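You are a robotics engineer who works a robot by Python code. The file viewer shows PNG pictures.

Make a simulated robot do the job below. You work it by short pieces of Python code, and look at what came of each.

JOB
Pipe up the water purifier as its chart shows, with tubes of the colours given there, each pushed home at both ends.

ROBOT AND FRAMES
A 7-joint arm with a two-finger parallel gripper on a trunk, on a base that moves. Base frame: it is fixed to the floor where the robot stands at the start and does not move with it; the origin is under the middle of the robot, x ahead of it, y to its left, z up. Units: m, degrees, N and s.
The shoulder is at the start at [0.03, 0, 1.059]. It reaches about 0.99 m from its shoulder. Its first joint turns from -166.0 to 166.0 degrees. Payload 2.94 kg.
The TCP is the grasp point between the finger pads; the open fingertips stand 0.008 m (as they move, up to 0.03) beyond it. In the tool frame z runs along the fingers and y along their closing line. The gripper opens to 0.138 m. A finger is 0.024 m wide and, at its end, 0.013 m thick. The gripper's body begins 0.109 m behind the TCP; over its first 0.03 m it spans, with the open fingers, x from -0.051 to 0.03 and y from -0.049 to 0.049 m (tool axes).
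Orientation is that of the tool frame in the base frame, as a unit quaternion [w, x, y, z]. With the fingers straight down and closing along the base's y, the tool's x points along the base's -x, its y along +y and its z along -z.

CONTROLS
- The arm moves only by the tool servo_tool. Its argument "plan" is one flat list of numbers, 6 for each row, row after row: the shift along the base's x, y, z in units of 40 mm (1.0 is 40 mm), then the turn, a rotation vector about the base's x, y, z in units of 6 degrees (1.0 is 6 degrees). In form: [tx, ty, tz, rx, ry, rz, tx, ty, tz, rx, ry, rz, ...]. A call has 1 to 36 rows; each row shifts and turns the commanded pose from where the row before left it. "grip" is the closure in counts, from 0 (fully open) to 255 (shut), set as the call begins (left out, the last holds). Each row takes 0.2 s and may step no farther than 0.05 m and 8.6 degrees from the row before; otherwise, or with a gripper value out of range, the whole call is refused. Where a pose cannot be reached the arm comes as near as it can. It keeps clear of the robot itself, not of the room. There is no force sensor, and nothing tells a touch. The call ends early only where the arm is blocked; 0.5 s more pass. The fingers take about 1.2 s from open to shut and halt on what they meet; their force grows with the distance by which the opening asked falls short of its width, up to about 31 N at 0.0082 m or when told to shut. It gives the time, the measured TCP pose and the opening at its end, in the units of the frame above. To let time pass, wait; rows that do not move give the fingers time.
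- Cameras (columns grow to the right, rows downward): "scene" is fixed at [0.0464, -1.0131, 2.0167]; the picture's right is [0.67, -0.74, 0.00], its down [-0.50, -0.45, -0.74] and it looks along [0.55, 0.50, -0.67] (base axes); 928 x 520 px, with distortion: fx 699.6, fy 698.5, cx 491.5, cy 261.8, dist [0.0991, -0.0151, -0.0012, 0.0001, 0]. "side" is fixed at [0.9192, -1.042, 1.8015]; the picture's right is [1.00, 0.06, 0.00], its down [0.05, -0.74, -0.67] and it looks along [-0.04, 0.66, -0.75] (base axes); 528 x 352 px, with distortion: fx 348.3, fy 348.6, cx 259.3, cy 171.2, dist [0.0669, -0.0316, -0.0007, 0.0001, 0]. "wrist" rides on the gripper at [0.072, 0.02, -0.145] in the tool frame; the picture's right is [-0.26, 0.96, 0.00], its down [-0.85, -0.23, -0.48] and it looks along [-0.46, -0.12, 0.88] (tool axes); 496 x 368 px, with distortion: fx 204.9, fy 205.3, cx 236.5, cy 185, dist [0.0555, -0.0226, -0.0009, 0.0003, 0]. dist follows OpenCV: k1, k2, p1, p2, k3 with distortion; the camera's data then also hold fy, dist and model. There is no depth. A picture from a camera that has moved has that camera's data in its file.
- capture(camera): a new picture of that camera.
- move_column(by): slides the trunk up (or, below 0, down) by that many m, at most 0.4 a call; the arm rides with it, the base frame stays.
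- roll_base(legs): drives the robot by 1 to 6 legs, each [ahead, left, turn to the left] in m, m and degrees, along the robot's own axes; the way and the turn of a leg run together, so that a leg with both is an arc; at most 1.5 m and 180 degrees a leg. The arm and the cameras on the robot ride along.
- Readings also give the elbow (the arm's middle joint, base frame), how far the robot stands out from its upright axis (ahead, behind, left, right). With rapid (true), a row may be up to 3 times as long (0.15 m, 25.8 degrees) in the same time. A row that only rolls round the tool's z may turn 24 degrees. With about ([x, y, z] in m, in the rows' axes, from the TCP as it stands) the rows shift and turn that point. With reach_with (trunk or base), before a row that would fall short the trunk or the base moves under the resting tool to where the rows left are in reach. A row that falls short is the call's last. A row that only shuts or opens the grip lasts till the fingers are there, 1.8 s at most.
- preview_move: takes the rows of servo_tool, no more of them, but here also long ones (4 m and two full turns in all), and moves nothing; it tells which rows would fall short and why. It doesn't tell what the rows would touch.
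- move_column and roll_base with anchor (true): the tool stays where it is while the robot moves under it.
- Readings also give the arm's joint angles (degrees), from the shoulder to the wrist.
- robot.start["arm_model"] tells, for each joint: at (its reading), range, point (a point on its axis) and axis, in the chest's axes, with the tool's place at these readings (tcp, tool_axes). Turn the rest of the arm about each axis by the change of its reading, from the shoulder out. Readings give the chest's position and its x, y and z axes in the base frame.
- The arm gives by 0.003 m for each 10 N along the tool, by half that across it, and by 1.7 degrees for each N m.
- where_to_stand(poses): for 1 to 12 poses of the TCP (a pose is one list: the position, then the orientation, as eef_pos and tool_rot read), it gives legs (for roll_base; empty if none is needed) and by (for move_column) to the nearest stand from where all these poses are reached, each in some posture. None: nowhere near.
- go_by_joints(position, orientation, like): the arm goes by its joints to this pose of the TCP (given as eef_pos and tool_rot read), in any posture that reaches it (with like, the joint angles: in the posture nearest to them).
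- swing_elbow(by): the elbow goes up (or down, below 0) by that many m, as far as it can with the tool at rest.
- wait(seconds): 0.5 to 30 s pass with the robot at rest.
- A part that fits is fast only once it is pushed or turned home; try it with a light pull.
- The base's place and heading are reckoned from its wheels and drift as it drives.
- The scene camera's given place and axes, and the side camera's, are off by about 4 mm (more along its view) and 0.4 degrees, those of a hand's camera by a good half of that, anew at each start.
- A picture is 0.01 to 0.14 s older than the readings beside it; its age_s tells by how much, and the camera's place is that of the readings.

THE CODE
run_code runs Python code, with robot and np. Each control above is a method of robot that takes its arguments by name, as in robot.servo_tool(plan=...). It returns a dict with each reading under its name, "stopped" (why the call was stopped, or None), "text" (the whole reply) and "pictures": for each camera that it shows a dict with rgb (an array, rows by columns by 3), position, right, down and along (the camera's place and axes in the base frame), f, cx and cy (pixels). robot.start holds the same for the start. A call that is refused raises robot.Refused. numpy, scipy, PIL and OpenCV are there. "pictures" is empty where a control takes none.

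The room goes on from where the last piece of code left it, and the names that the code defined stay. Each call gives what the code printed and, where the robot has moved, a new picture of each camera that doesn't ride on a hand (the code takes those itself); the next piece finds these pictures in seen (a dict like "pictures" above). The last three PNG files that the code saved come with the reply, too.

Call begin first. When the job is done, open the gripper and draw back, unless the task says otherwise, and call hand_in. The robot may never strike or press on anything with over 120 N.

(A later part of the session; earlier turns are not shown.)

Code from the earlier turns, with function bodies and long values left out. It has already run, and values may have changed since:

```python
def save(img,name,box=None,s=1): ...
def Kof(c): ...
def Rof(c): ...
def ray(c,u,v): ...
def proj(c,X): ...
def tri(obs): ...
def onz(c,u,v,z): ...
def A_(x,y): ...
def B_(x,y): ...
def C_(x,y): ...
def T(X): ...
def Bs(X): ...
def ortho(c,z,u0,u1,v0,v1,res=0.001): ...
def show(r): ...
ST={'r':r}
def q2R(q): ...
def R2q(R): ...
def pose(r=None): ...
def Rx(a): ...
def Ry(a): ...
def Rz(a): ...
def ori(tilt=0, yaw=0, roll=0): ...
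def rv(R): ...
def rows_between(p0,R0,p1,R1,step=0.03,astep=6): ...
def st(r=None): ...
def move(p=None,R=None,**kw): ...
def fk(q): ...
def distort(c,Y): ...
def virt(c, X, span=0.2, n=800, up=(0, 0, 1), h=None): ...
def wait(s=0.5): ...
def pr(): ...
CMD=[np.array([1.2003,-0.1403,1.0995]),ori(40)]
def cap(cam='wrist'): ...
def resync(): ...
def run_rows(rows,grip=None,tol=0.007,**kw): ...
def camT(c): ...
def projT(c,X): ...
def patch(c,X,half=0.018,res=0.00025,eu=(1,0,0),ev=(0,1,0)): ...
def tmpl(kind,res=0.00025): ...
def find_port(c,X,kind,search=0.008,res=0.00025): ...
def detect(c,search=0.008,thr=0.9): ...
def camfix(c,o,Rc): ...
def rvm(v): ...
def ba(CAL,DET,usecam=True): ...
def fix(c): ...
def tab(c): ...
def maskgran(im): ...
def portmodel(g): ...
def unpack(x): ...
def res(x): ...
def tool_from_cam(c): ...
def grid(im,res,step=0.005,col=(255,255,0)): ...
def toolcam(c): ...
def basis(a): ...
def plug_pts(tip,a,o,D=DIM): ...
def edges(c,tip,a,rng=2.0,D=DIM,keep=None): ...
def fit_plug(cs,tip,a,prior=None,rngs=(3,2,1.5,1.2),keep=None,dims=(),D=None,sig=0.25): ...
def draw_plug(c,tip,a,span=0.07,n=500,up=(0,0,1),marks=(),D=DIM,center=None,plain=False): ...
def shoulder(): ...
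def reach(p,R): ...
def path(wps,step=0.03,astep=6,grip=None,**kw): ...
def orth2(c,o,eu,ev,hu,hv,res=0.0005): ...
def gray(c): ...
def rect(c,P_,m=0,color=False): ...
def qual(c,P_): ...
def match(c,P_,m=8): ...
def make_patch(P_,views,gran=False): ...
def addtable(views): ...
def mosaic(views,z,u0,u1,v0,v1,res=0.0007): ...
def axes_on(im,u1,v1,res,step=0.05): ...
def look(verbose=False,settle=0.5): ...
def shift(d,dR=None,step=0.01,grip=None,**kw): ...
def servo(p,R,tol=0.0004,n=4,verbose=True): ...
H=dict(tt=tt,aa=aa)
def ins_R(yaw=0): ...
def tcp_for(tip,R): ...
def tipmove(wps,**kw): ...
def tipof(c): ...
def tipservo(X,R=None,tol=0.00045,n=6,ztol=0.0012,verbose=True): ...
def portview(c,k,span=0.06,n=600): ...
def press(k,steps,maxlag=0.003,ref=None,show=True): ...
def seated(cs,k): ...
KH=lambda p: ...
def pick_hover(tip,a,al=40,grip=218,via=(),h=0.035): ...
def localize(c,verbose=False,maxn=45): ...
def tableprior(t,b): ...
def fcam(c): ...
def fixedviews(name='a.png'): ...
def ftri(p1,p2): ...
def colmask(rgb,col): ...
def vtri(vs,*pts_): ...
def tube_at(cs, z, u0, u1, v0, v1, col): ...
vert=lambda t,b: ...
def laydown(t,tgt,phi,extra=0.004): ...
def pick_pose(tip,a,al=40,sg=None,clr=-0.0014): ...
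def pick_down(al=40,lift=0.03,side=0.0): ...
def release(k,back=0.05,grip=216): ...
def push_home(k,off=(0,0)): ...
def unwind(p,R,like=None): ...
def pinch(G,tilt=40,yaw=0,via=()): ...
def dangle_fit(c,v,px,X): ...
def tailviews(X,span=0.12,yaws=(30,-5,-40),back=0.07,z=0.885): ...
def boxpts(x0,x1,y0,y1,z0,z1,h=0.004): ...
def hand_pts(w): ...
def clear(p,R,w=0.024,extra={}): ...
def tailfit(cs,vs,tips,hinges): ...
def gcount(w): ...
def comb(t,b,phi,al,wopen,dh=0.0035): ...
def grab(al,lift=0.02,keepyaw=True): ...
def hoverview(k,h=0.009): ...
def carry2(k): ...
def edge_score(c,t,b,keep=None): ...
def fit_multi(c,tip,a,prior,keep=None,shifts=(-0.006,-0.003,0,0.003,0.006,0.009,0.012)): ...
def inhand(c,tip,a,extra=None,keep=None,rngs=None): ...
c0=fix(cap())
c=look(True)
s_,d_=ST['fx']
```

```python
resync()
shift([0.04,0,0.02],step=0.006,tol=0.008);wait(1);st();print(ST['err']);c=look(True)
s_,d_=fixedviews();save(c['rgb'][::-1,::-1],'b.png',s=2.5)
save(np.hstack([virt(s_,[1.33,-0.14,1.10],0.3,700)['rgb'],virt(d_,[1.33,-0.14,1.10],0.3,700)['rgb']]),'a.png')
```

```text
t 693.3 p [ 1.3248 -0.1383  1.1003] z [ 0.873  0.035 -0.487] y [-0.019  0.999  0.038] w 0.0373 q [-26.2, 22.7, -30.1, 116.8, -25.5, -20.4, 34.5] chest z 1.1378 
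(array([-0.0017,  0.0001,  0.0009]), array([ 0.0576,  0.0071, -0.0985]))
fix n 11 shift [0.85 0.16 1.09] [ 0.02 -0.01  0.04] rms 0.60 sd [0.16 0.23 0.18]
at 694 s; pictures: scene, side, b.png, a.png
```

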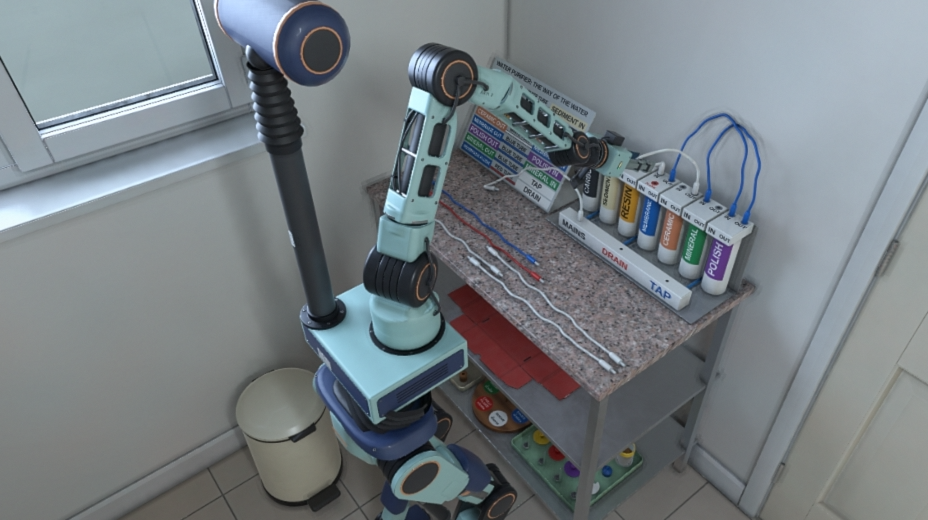

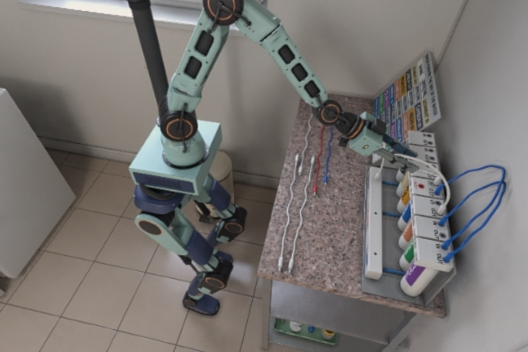

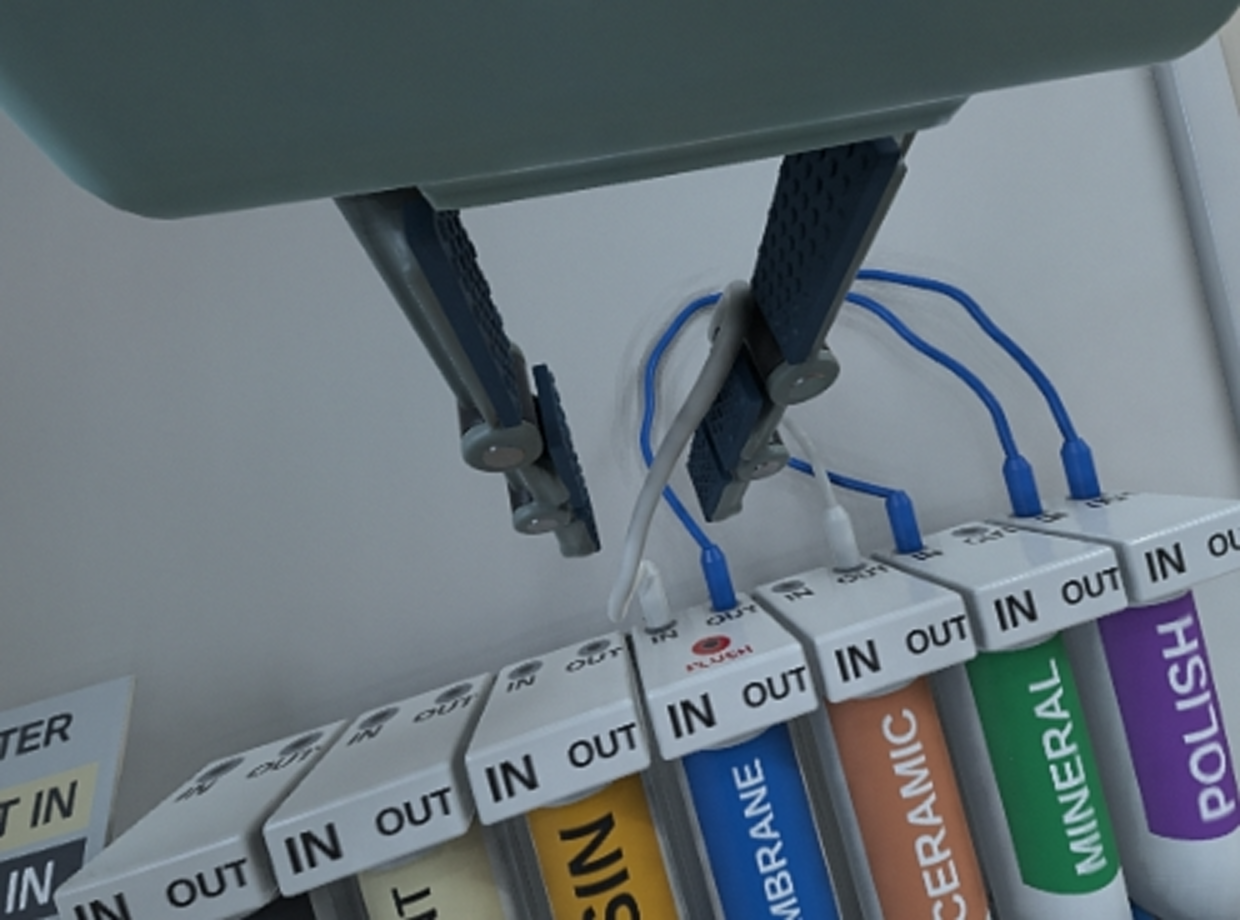

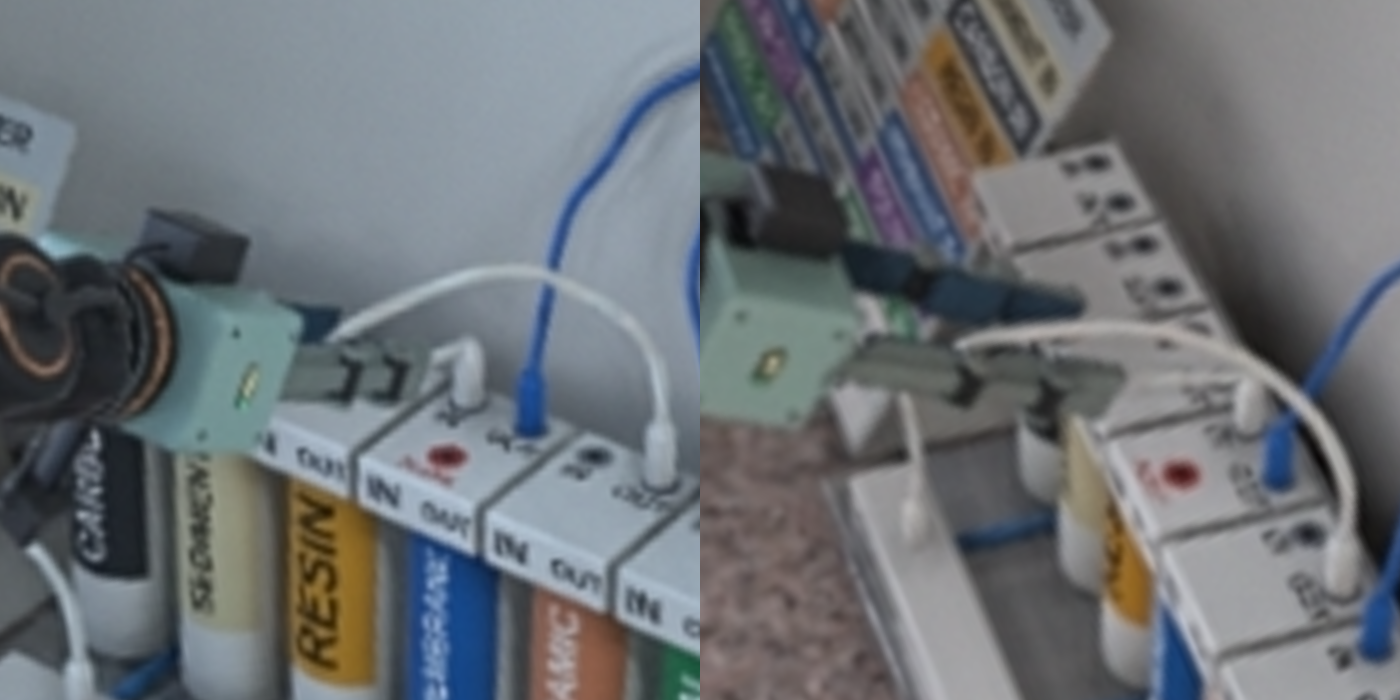

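```python
ims=[]
for gr in (160,120,70):
    shift([0,-0.003,-0.005],grip=gr);wait(1);c=look();ims.append(c['rgb'][::-1,::-1][40:300,100:420])
st();s_,d_=fixedviews();save(np.hstack(ims),'b.png',s=1.8)
save(np.hstack([virt(s_,[1.33,-0.14,1.10],0.3,700)['rgb'],virt(d_,[1.33,-0.14,1.10],0.3,700)['rgb']]),'a.png')
```

```text
t 700.6 p [ 1.3251 -0.1465  1.0859] z [ 0.874  0.034 -0.485] y [-0.019  0.999  0.036] w 0.1001 q [-25.1, 24.6, -30.2, 117.4, -25.2, -23.2, 34.3] chest z 1.1378
at 701 s; pictures: scene, side, b.png, a.png
```

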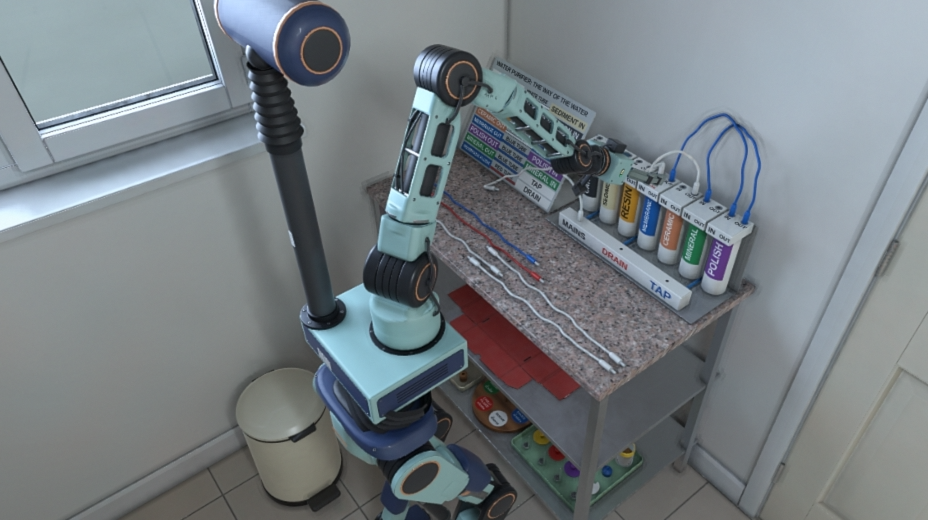

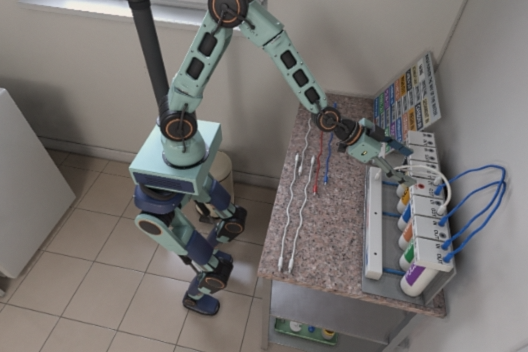

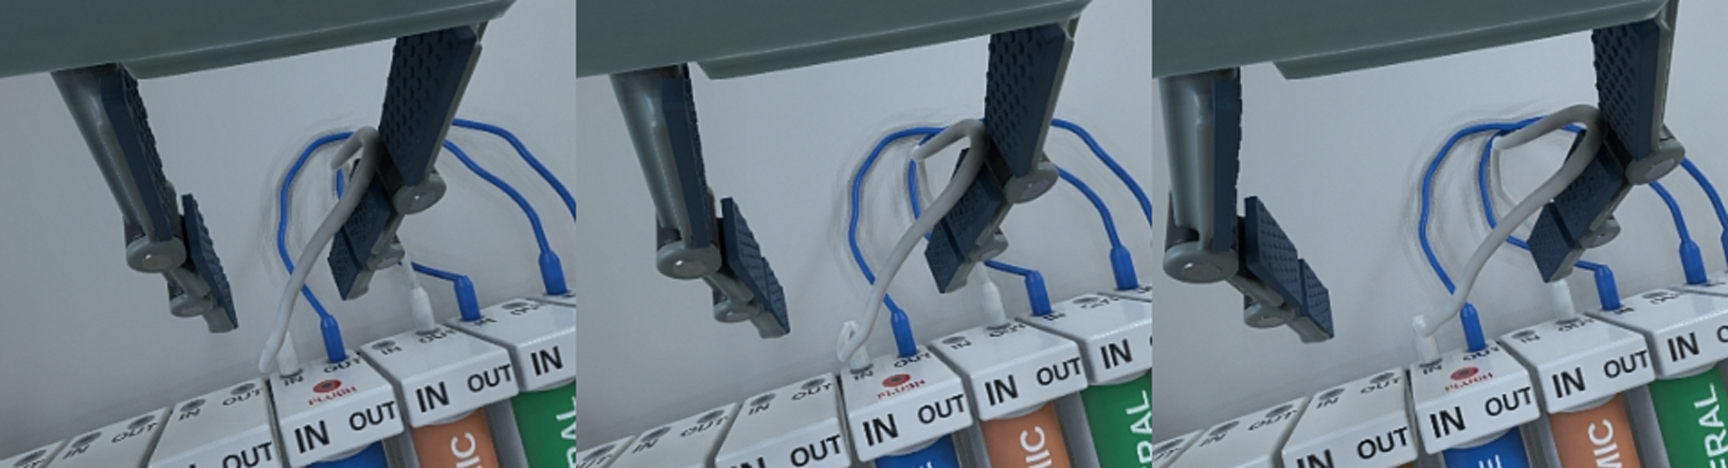

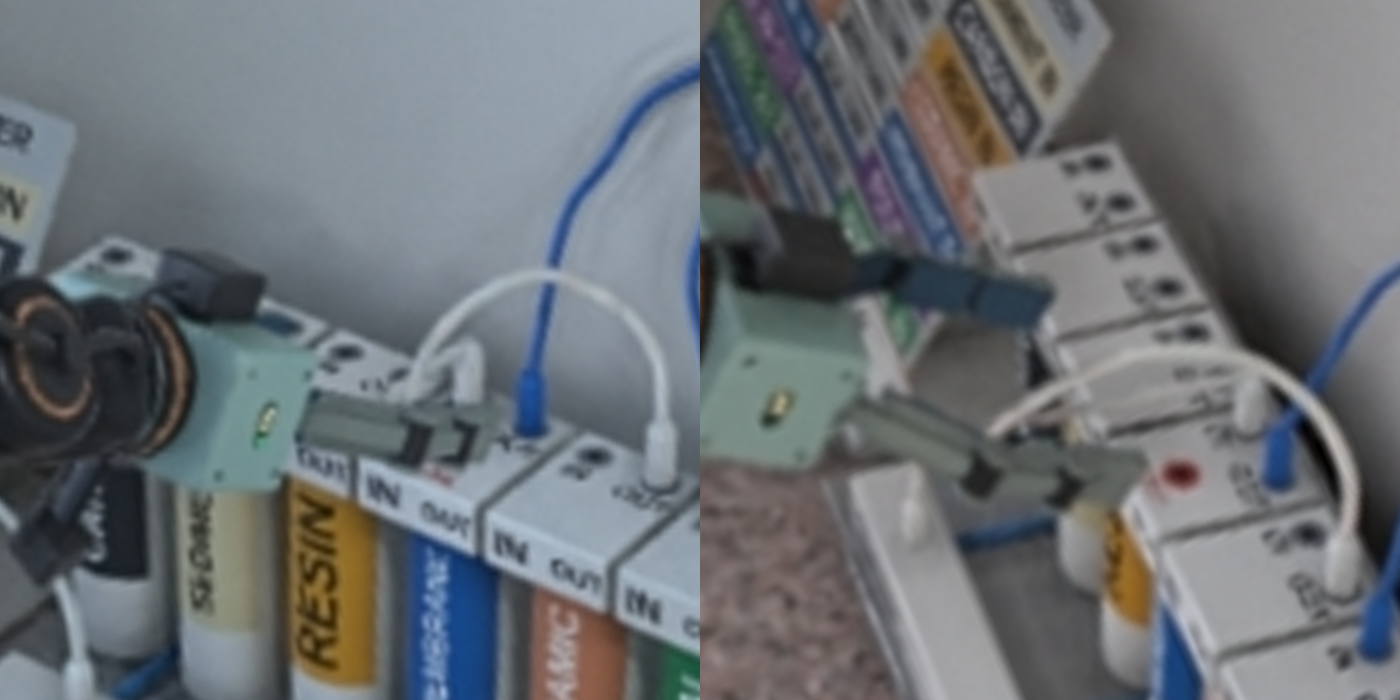

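```python
def notchview(c,n=600): return virt(toolcam(c),[0,-c['w']/2-0.005,-0.04],0.07,n,up=(-1,0,0))['rgb']
ims=[notchview(ST['c'])]
shift([0.01,0,0.012],grip=150);wait(0.5)
shift([0.01,0,0.0],grip=222);wait(1);c=look();ims.append(notchview(c))
st();s_,d_=fixedviews();save(np.hstack(ims),'b.png');save(c['rgb'][::-1,::-1],'c.png',s=2.5)
save(np.hstack([virt(s_,[1.33,-0.14,1.10],0.3,700)['rgb'],virt(d_,[1.33,-0.14,1.10],0.3,700)['rgb']]),'a.png')
```

```text
t 704.4 p [ 1.3449 -0.1461  1.0977] z [ 0.874  0.04  -0.484] y [-0.026  0.999  0.036] w 0.0175 q [-21.8, 25.2, -27.0, 112.9, -29.1, -20.2, 37.4] chest z 1.1378
at 704 s; pictures: scene, side, b.png, c.png, a.png
```

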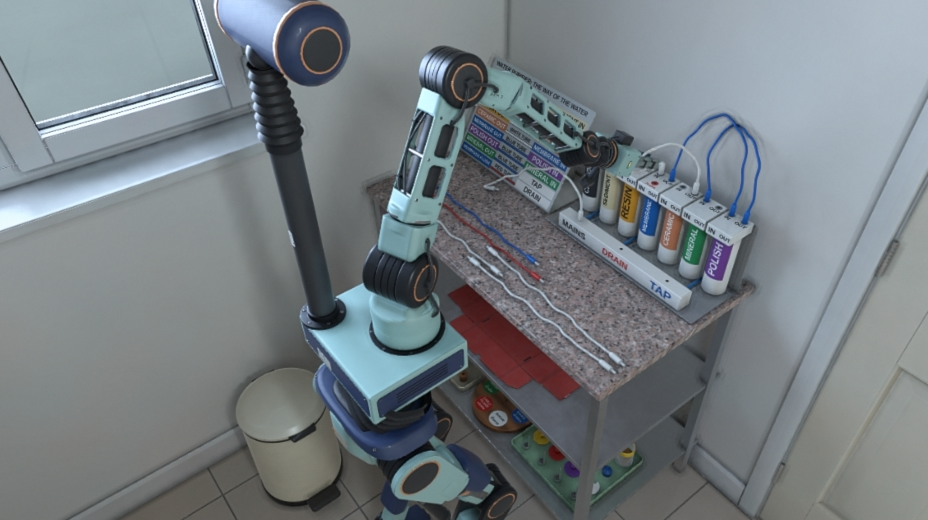

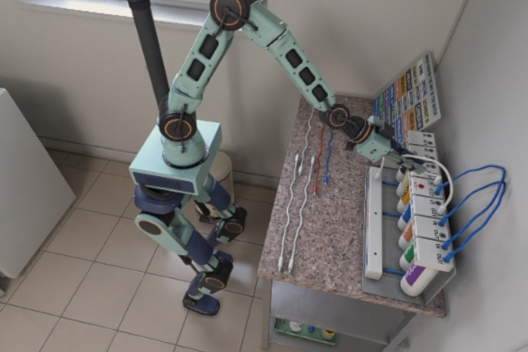

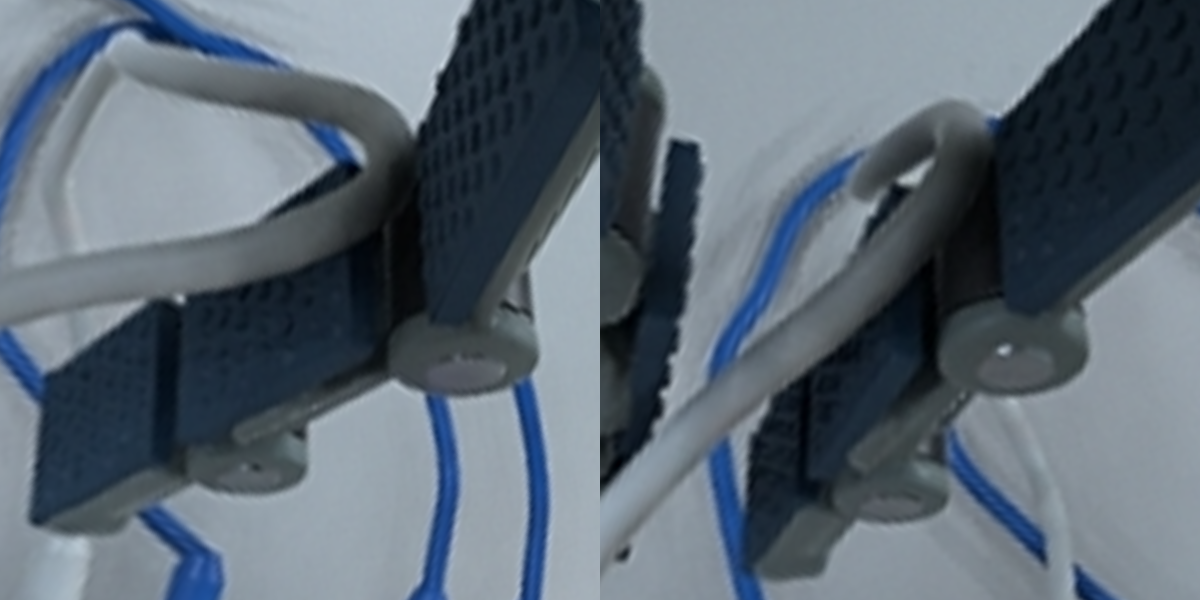

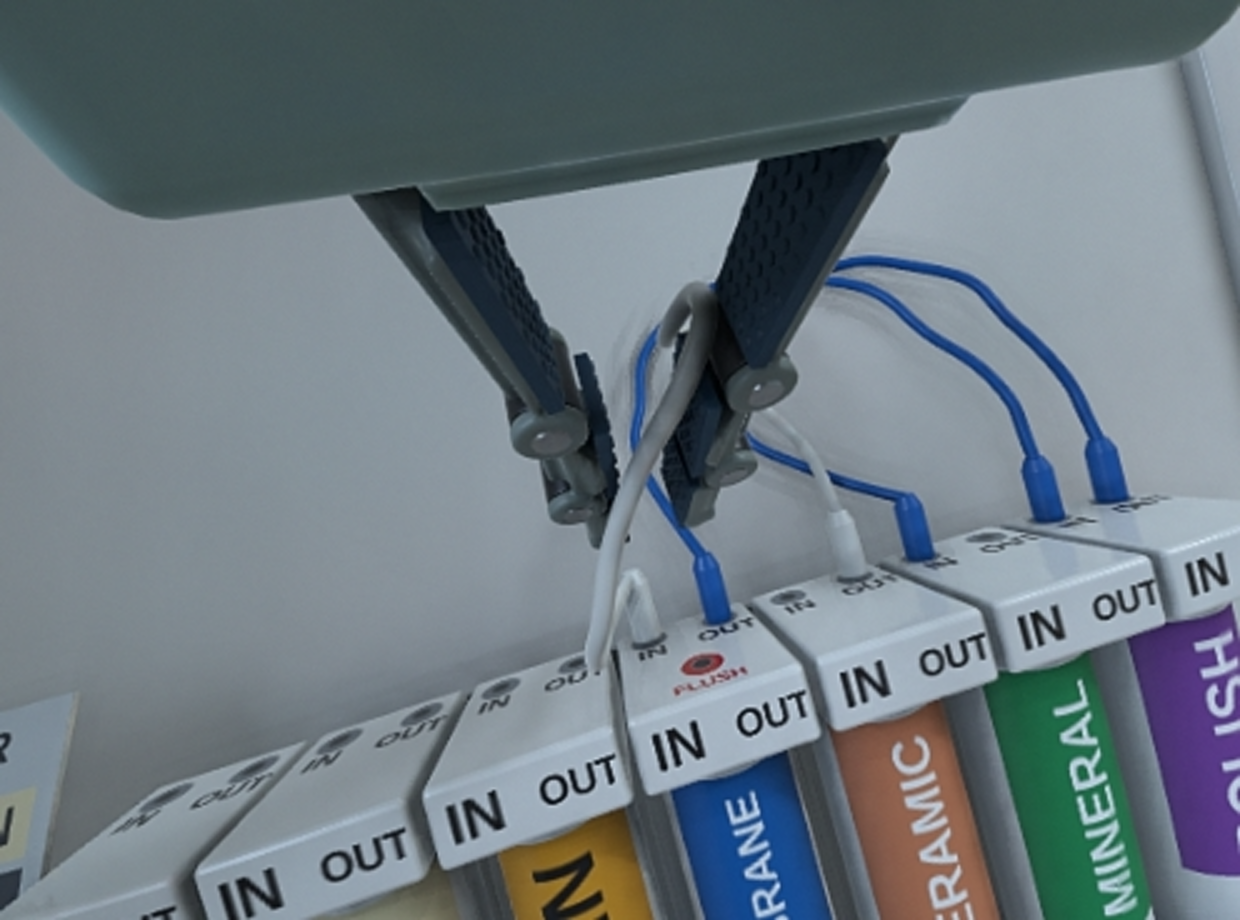

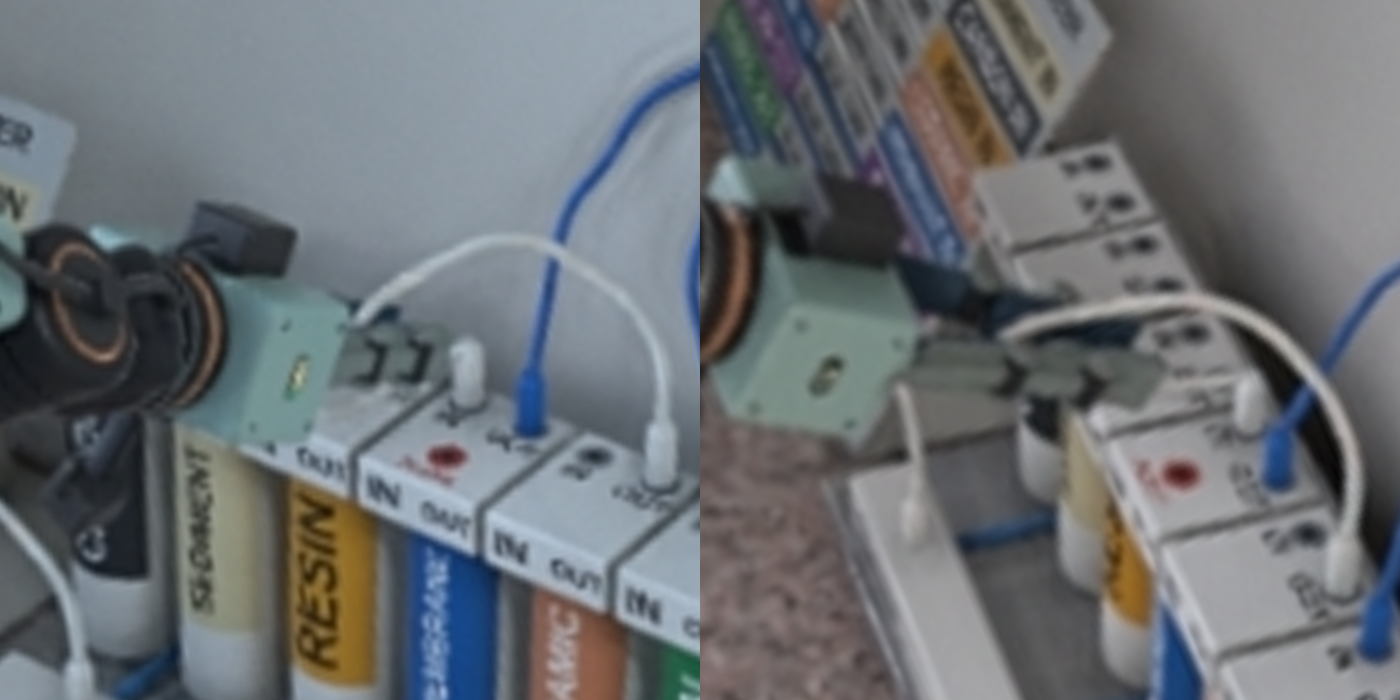

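```python
Hsave=dict(H);H['tt']=np.array([0,-0.017,-0.05])
print(CMD[0]+CMD[1]@H['tt'])
ims=[];sv=[]
def snap():
    c=look();ims.append(virt(toolcam(c),[0,-0.005,-0.02],0.16,500,up=(-1,0,0))['rgb']);d_=fcam(cap('side'));sv.append(virt(d_,[1.33,-0.15,1.03],0.35,500)['rgb']);print(ST['err'][0],c['nfix'],(c['p']-CMD[0])*1000)
tipmove([([1.295,-0.16,1.11],ori(32,0))],step=0.008,astep=3,grip=205);snap()
tipmove([([1.285,-0.16,1.08],ori(2,0))],step=0.008,astep=3);snap()
tipmove([([1.28,-0.16,1.02],ori(0,0))],step=0.008,astep=3);snap()
st();save(np.vstack([np.hstack(ims),np.hstack(sv)]),'b.png')
```

```text
[ 1.3032 -0.1662  1.1203]
[0.0019 0.0004 0.0027] 29 [1.1185 0.1978 2.3162]
[ 0.003  -0.001   0.0045] 52 [2.0712 0.6471 4.2857]
[0.0031 0.0015 0.0053] 47 [1.2755 0.4904 3.9764]
t 713.5 p [ 1.2826 -0.1424  0.9743] z [ 0.014  0.003 -1.   ] y [-0.002  1.     0.003] w 0.0283 q [21.9, 52.0, 42.0, 70.0, -34.3, 69.3, 20.4] chest z 1.1374
at 713 s; pictures: scene, side, b.png
```

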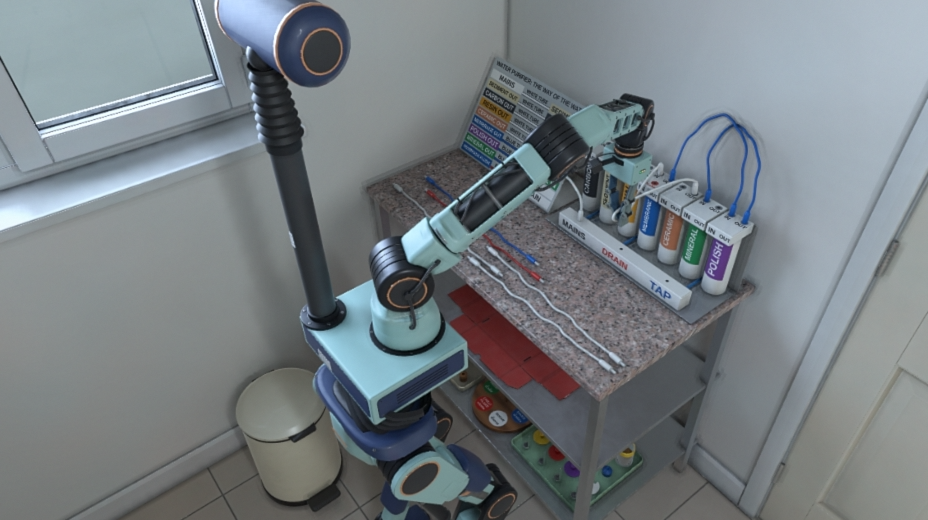

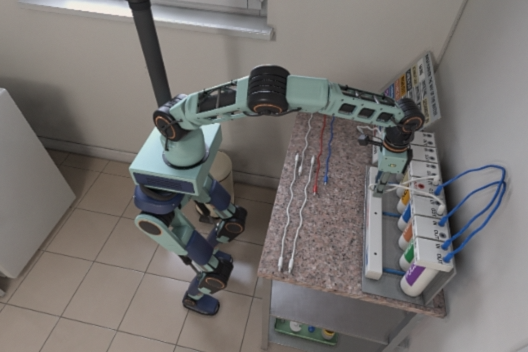

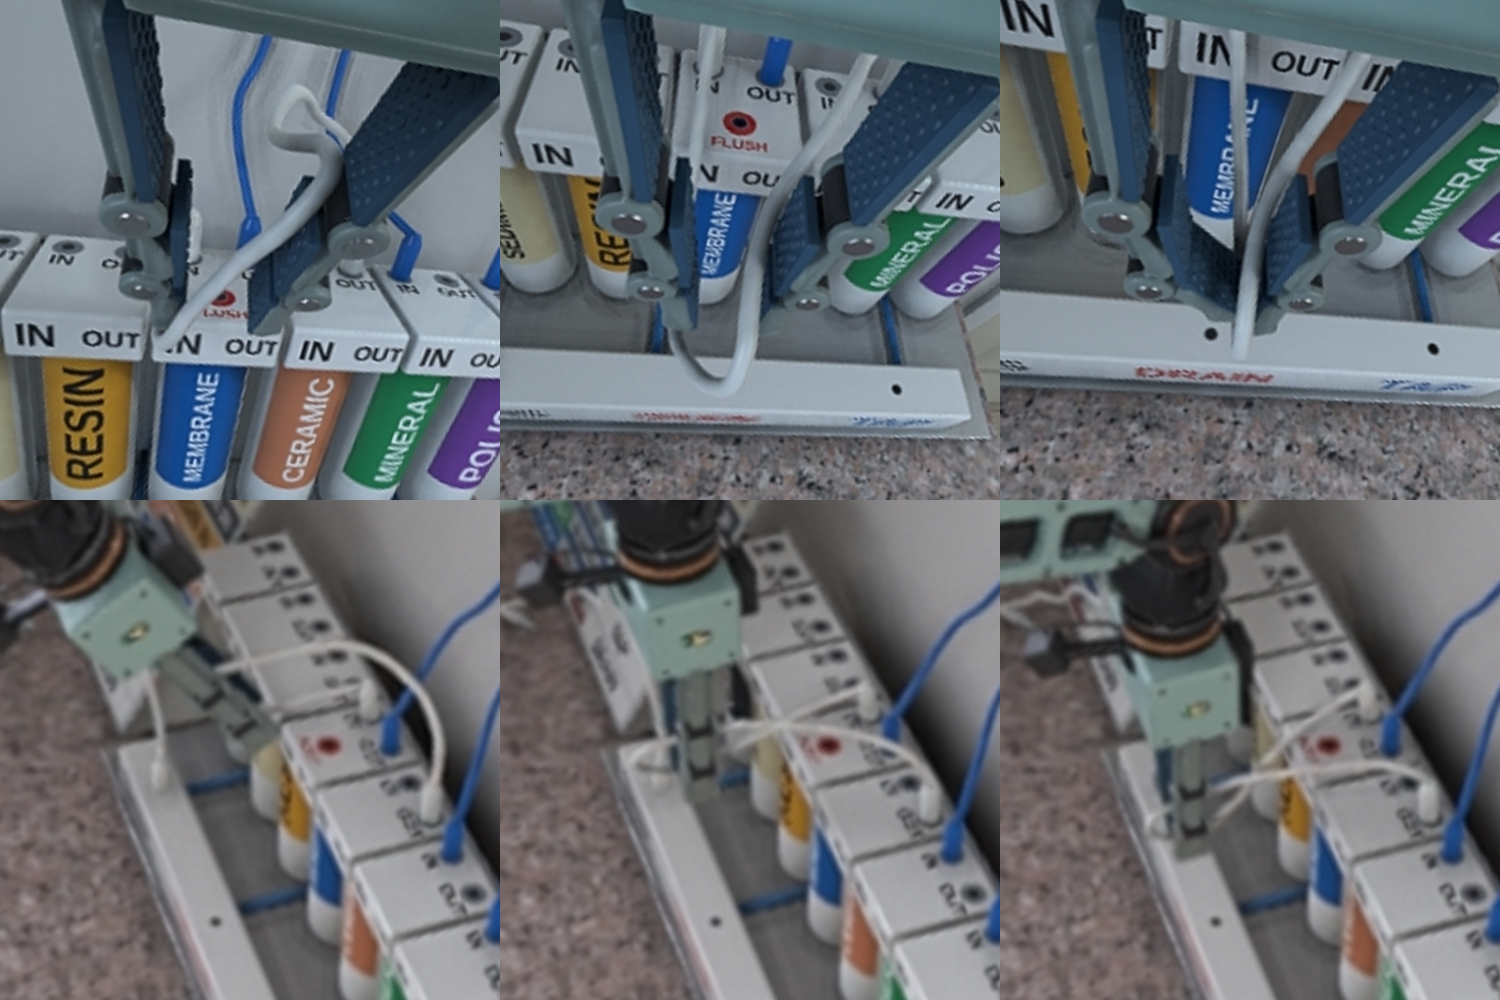

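```python
c=look();print(c['w']);save(c['rgb'][::-1,::-1][60:300,130:400],'b.png',s=4)
s_,d_=fixedviews()
save(np.hstack([virt(s_,[1.30,-0.14,0.99],0.25,700)['rgb'],virt(d_,[1.30,-0.14,0.99],0.25,700)['rgb']]),'a.png')
```

```text
0.0283
at 714 s; pictures: scene, side, b.png, a.png
```

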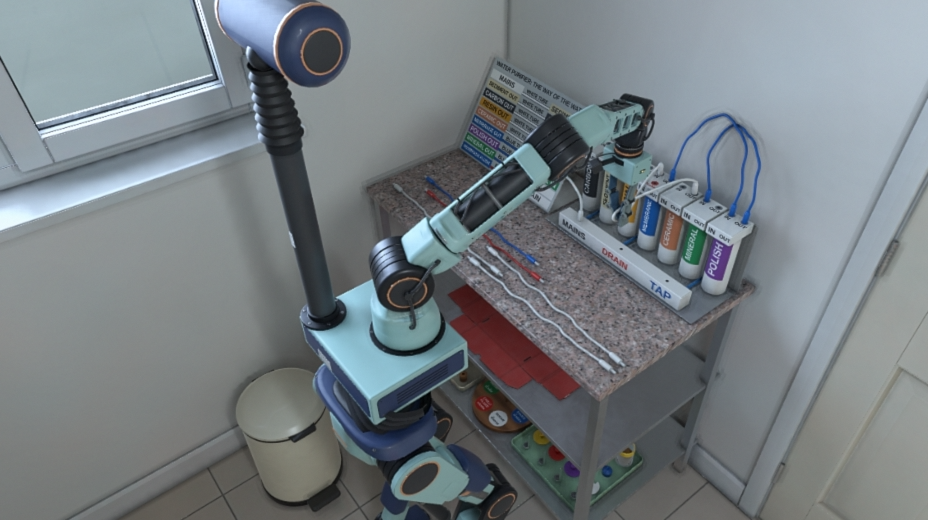

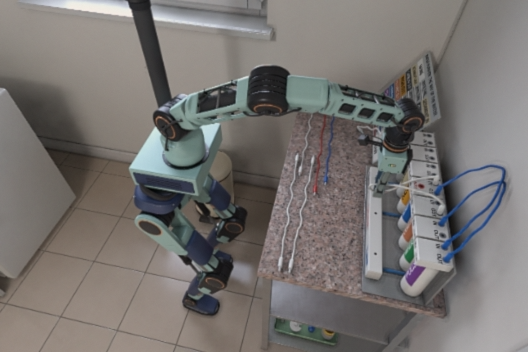

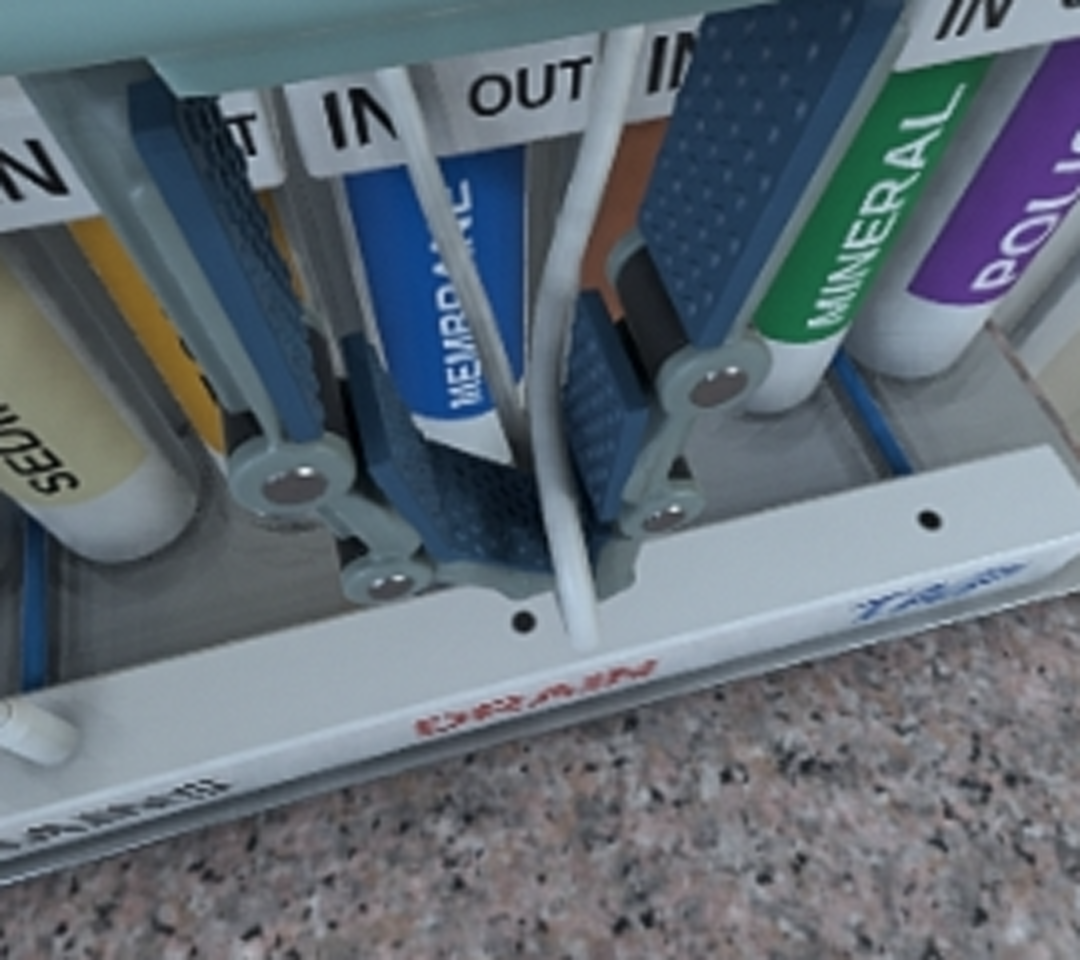

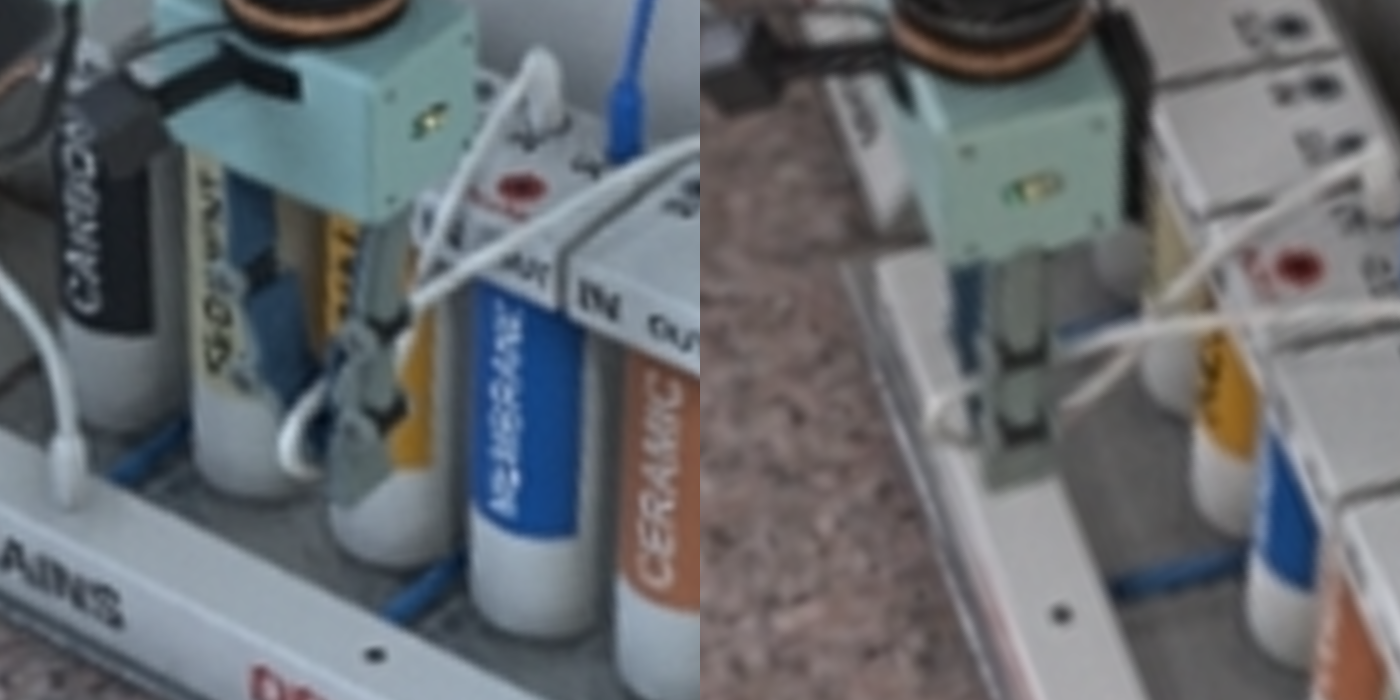

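```python
ims=[];sv=[]
shift([0,0,0.01],grip=150,step=0.004,tol=0.009);snap()
shift([0,0,0.02],grip=70,step=0.005,tol=0.009);snap()
shift([0,0,0.035],step=0.006,tol=0.009);snap()
st();save(np.vstack([np.hstack(ims),np.hstack(sv)]),'b.png');save(ST['c']['rgb'][::-1,::-1],'c.png',s=2)
```

```text
[-0.     -0.0003  0.0007] 47 [-1.57    0.369   0.8951]
[-0.0012 -0.0012  0.0016] 48 [-1.5308  0.0043  1.3947]
[-0.0017 -0.0006  0.0004] 52 [-1.678  -0.2427  0.3674]
t 719.4 p [ 1.2783 -0.1436  1.0357] z [ 0.002  0.    -1.   ] y [-0.004  1.     0.   ] w 0.0994 q [21.3, 48.4, 42.6, 65.3, -31.3, 77.1, 18.1] chest z 1.1374
at 719 s; pictures: scene, side, b.png, c.png
```

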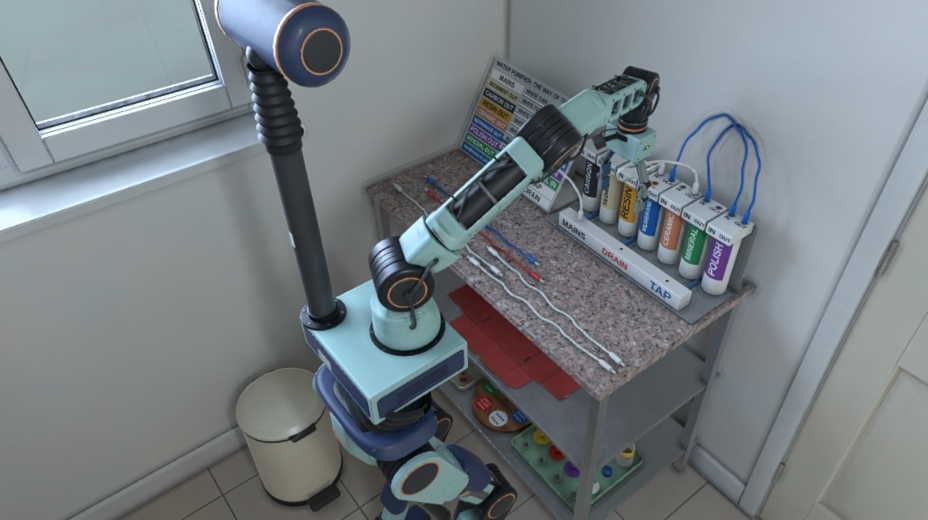

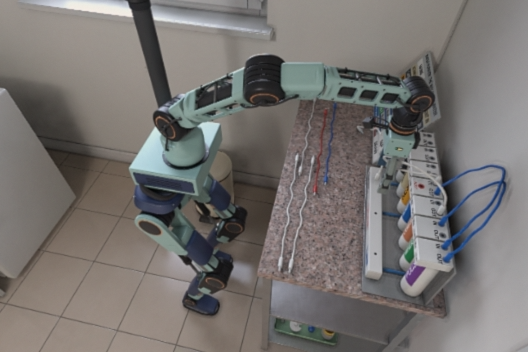

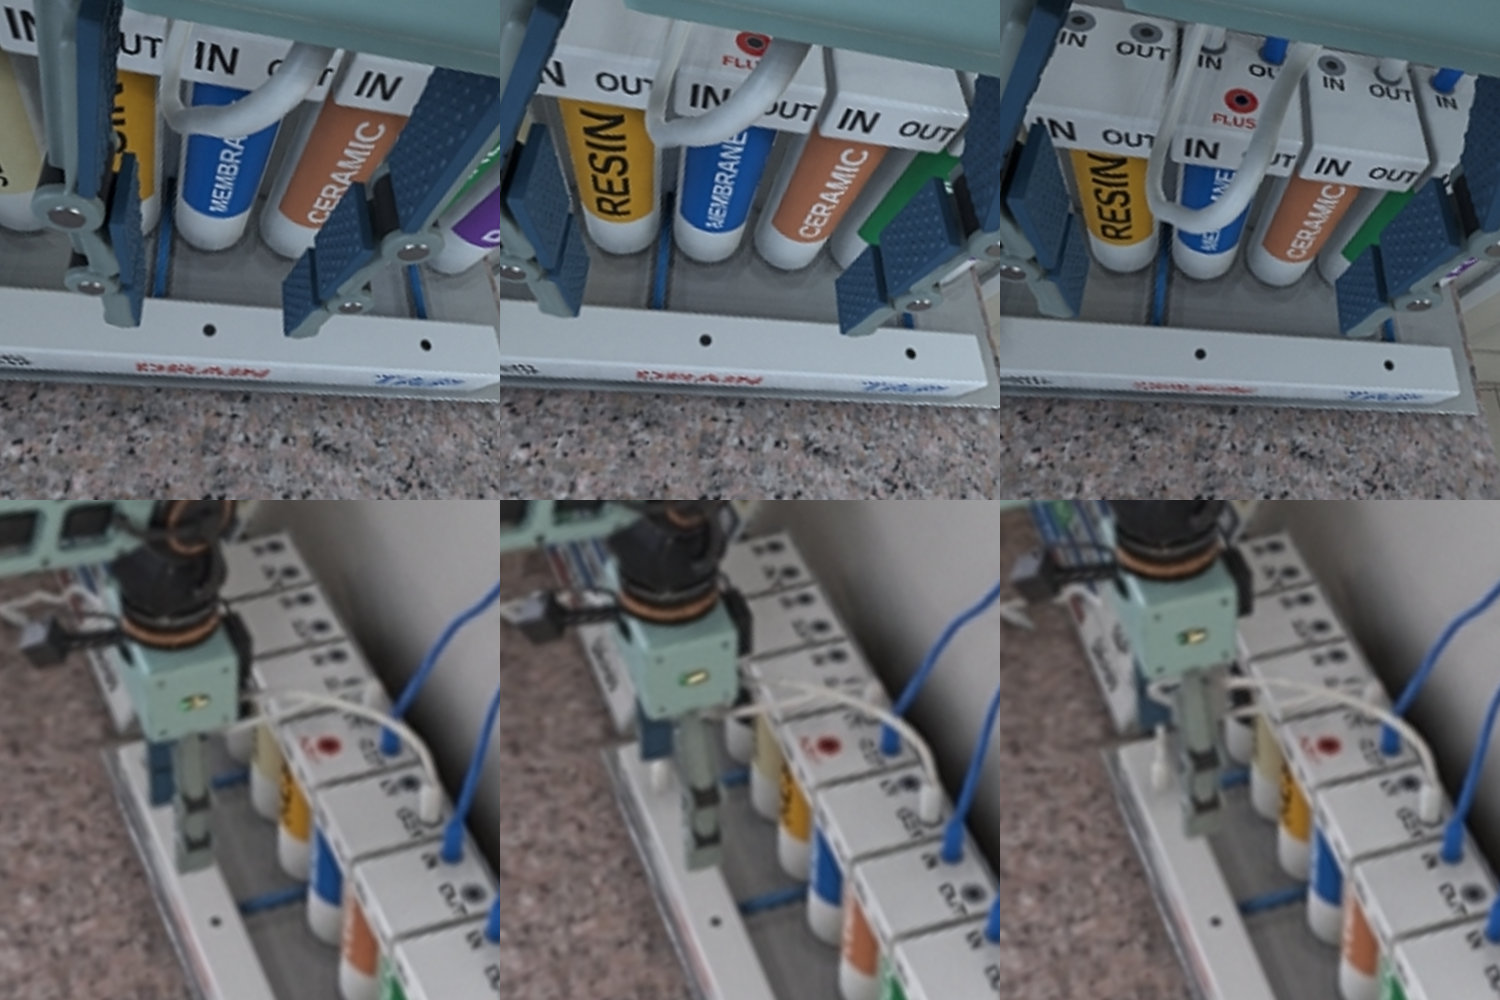

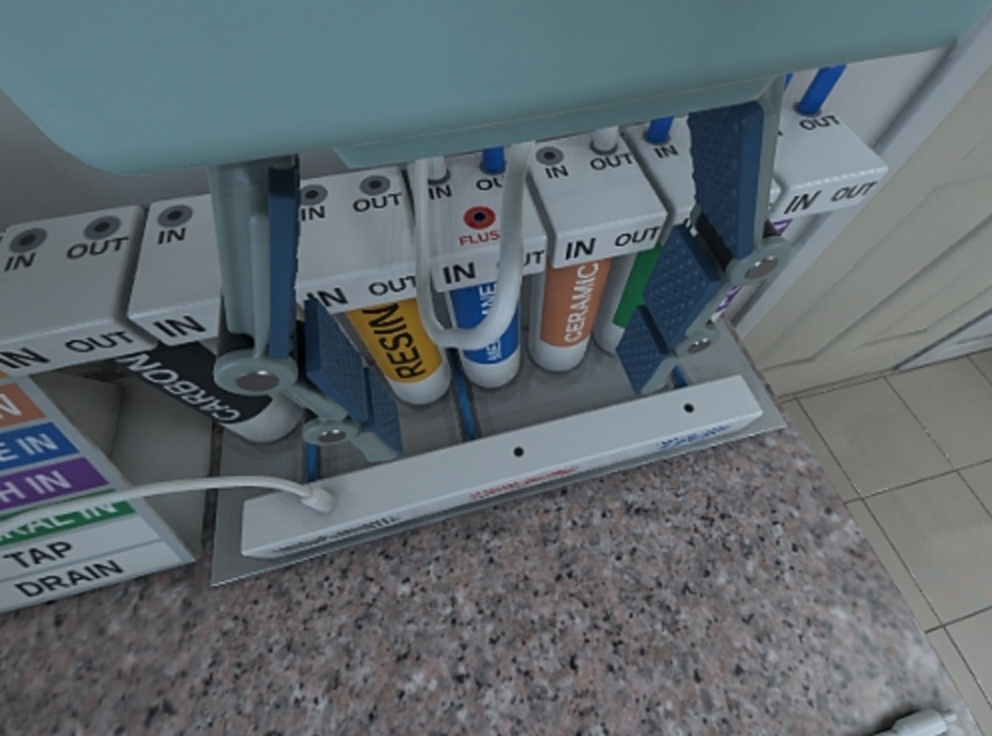

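```python
H.update(Hsave)
shift([-0.04,0,0],step=0.006);c=look();im1=c['rgb'][::-1,::-1]
shift([-0.06,0,0.0],step=0.008);c=look();c=servo(CMD[0].copy(),CMD[1].copy(),n=0);CMD[0],CMD[1]=c['p'].copy(),c['R'].copy()
move([1.19,-0.17,1.10],ori(45,0));c1=look(True)
for k_ in (6,7,9,10): seated([c1],k_)
fixedviews();save(np.hstack([im1,c1['rgb'][::-1,::-1]]),'b.png',s=1.8)
save(virt(c1,[1.428,-0.19,1.035],0.2,1200,h=600)['rgb'],'c.png')
```

```text
servo e [ 0.14 -0.44 -0.66] [-0.01  0.1  -0.16] n 44
fix n 16 shift [ 0.16 -0.85  0.55] [-0.02 -0.01 -0.  ] rms 0.47 sd [0.24 0.28 0.25]
seat 6 [  0.01  -0.07 -12.02] [-0.   0.2] 0.43
seat 7 [  0.02  -0.16 -13.56] [-0.1 -0. ] 0.36
seat 9 [  0.03   0.06 -14.64] [-0.3 -0.6] 0.41
seat 10 [  0.03   0.04 -14.43] [0.1 0.8] 0.35
at 727 s; pictures: scene, side, a.png, b.png, c.png
```

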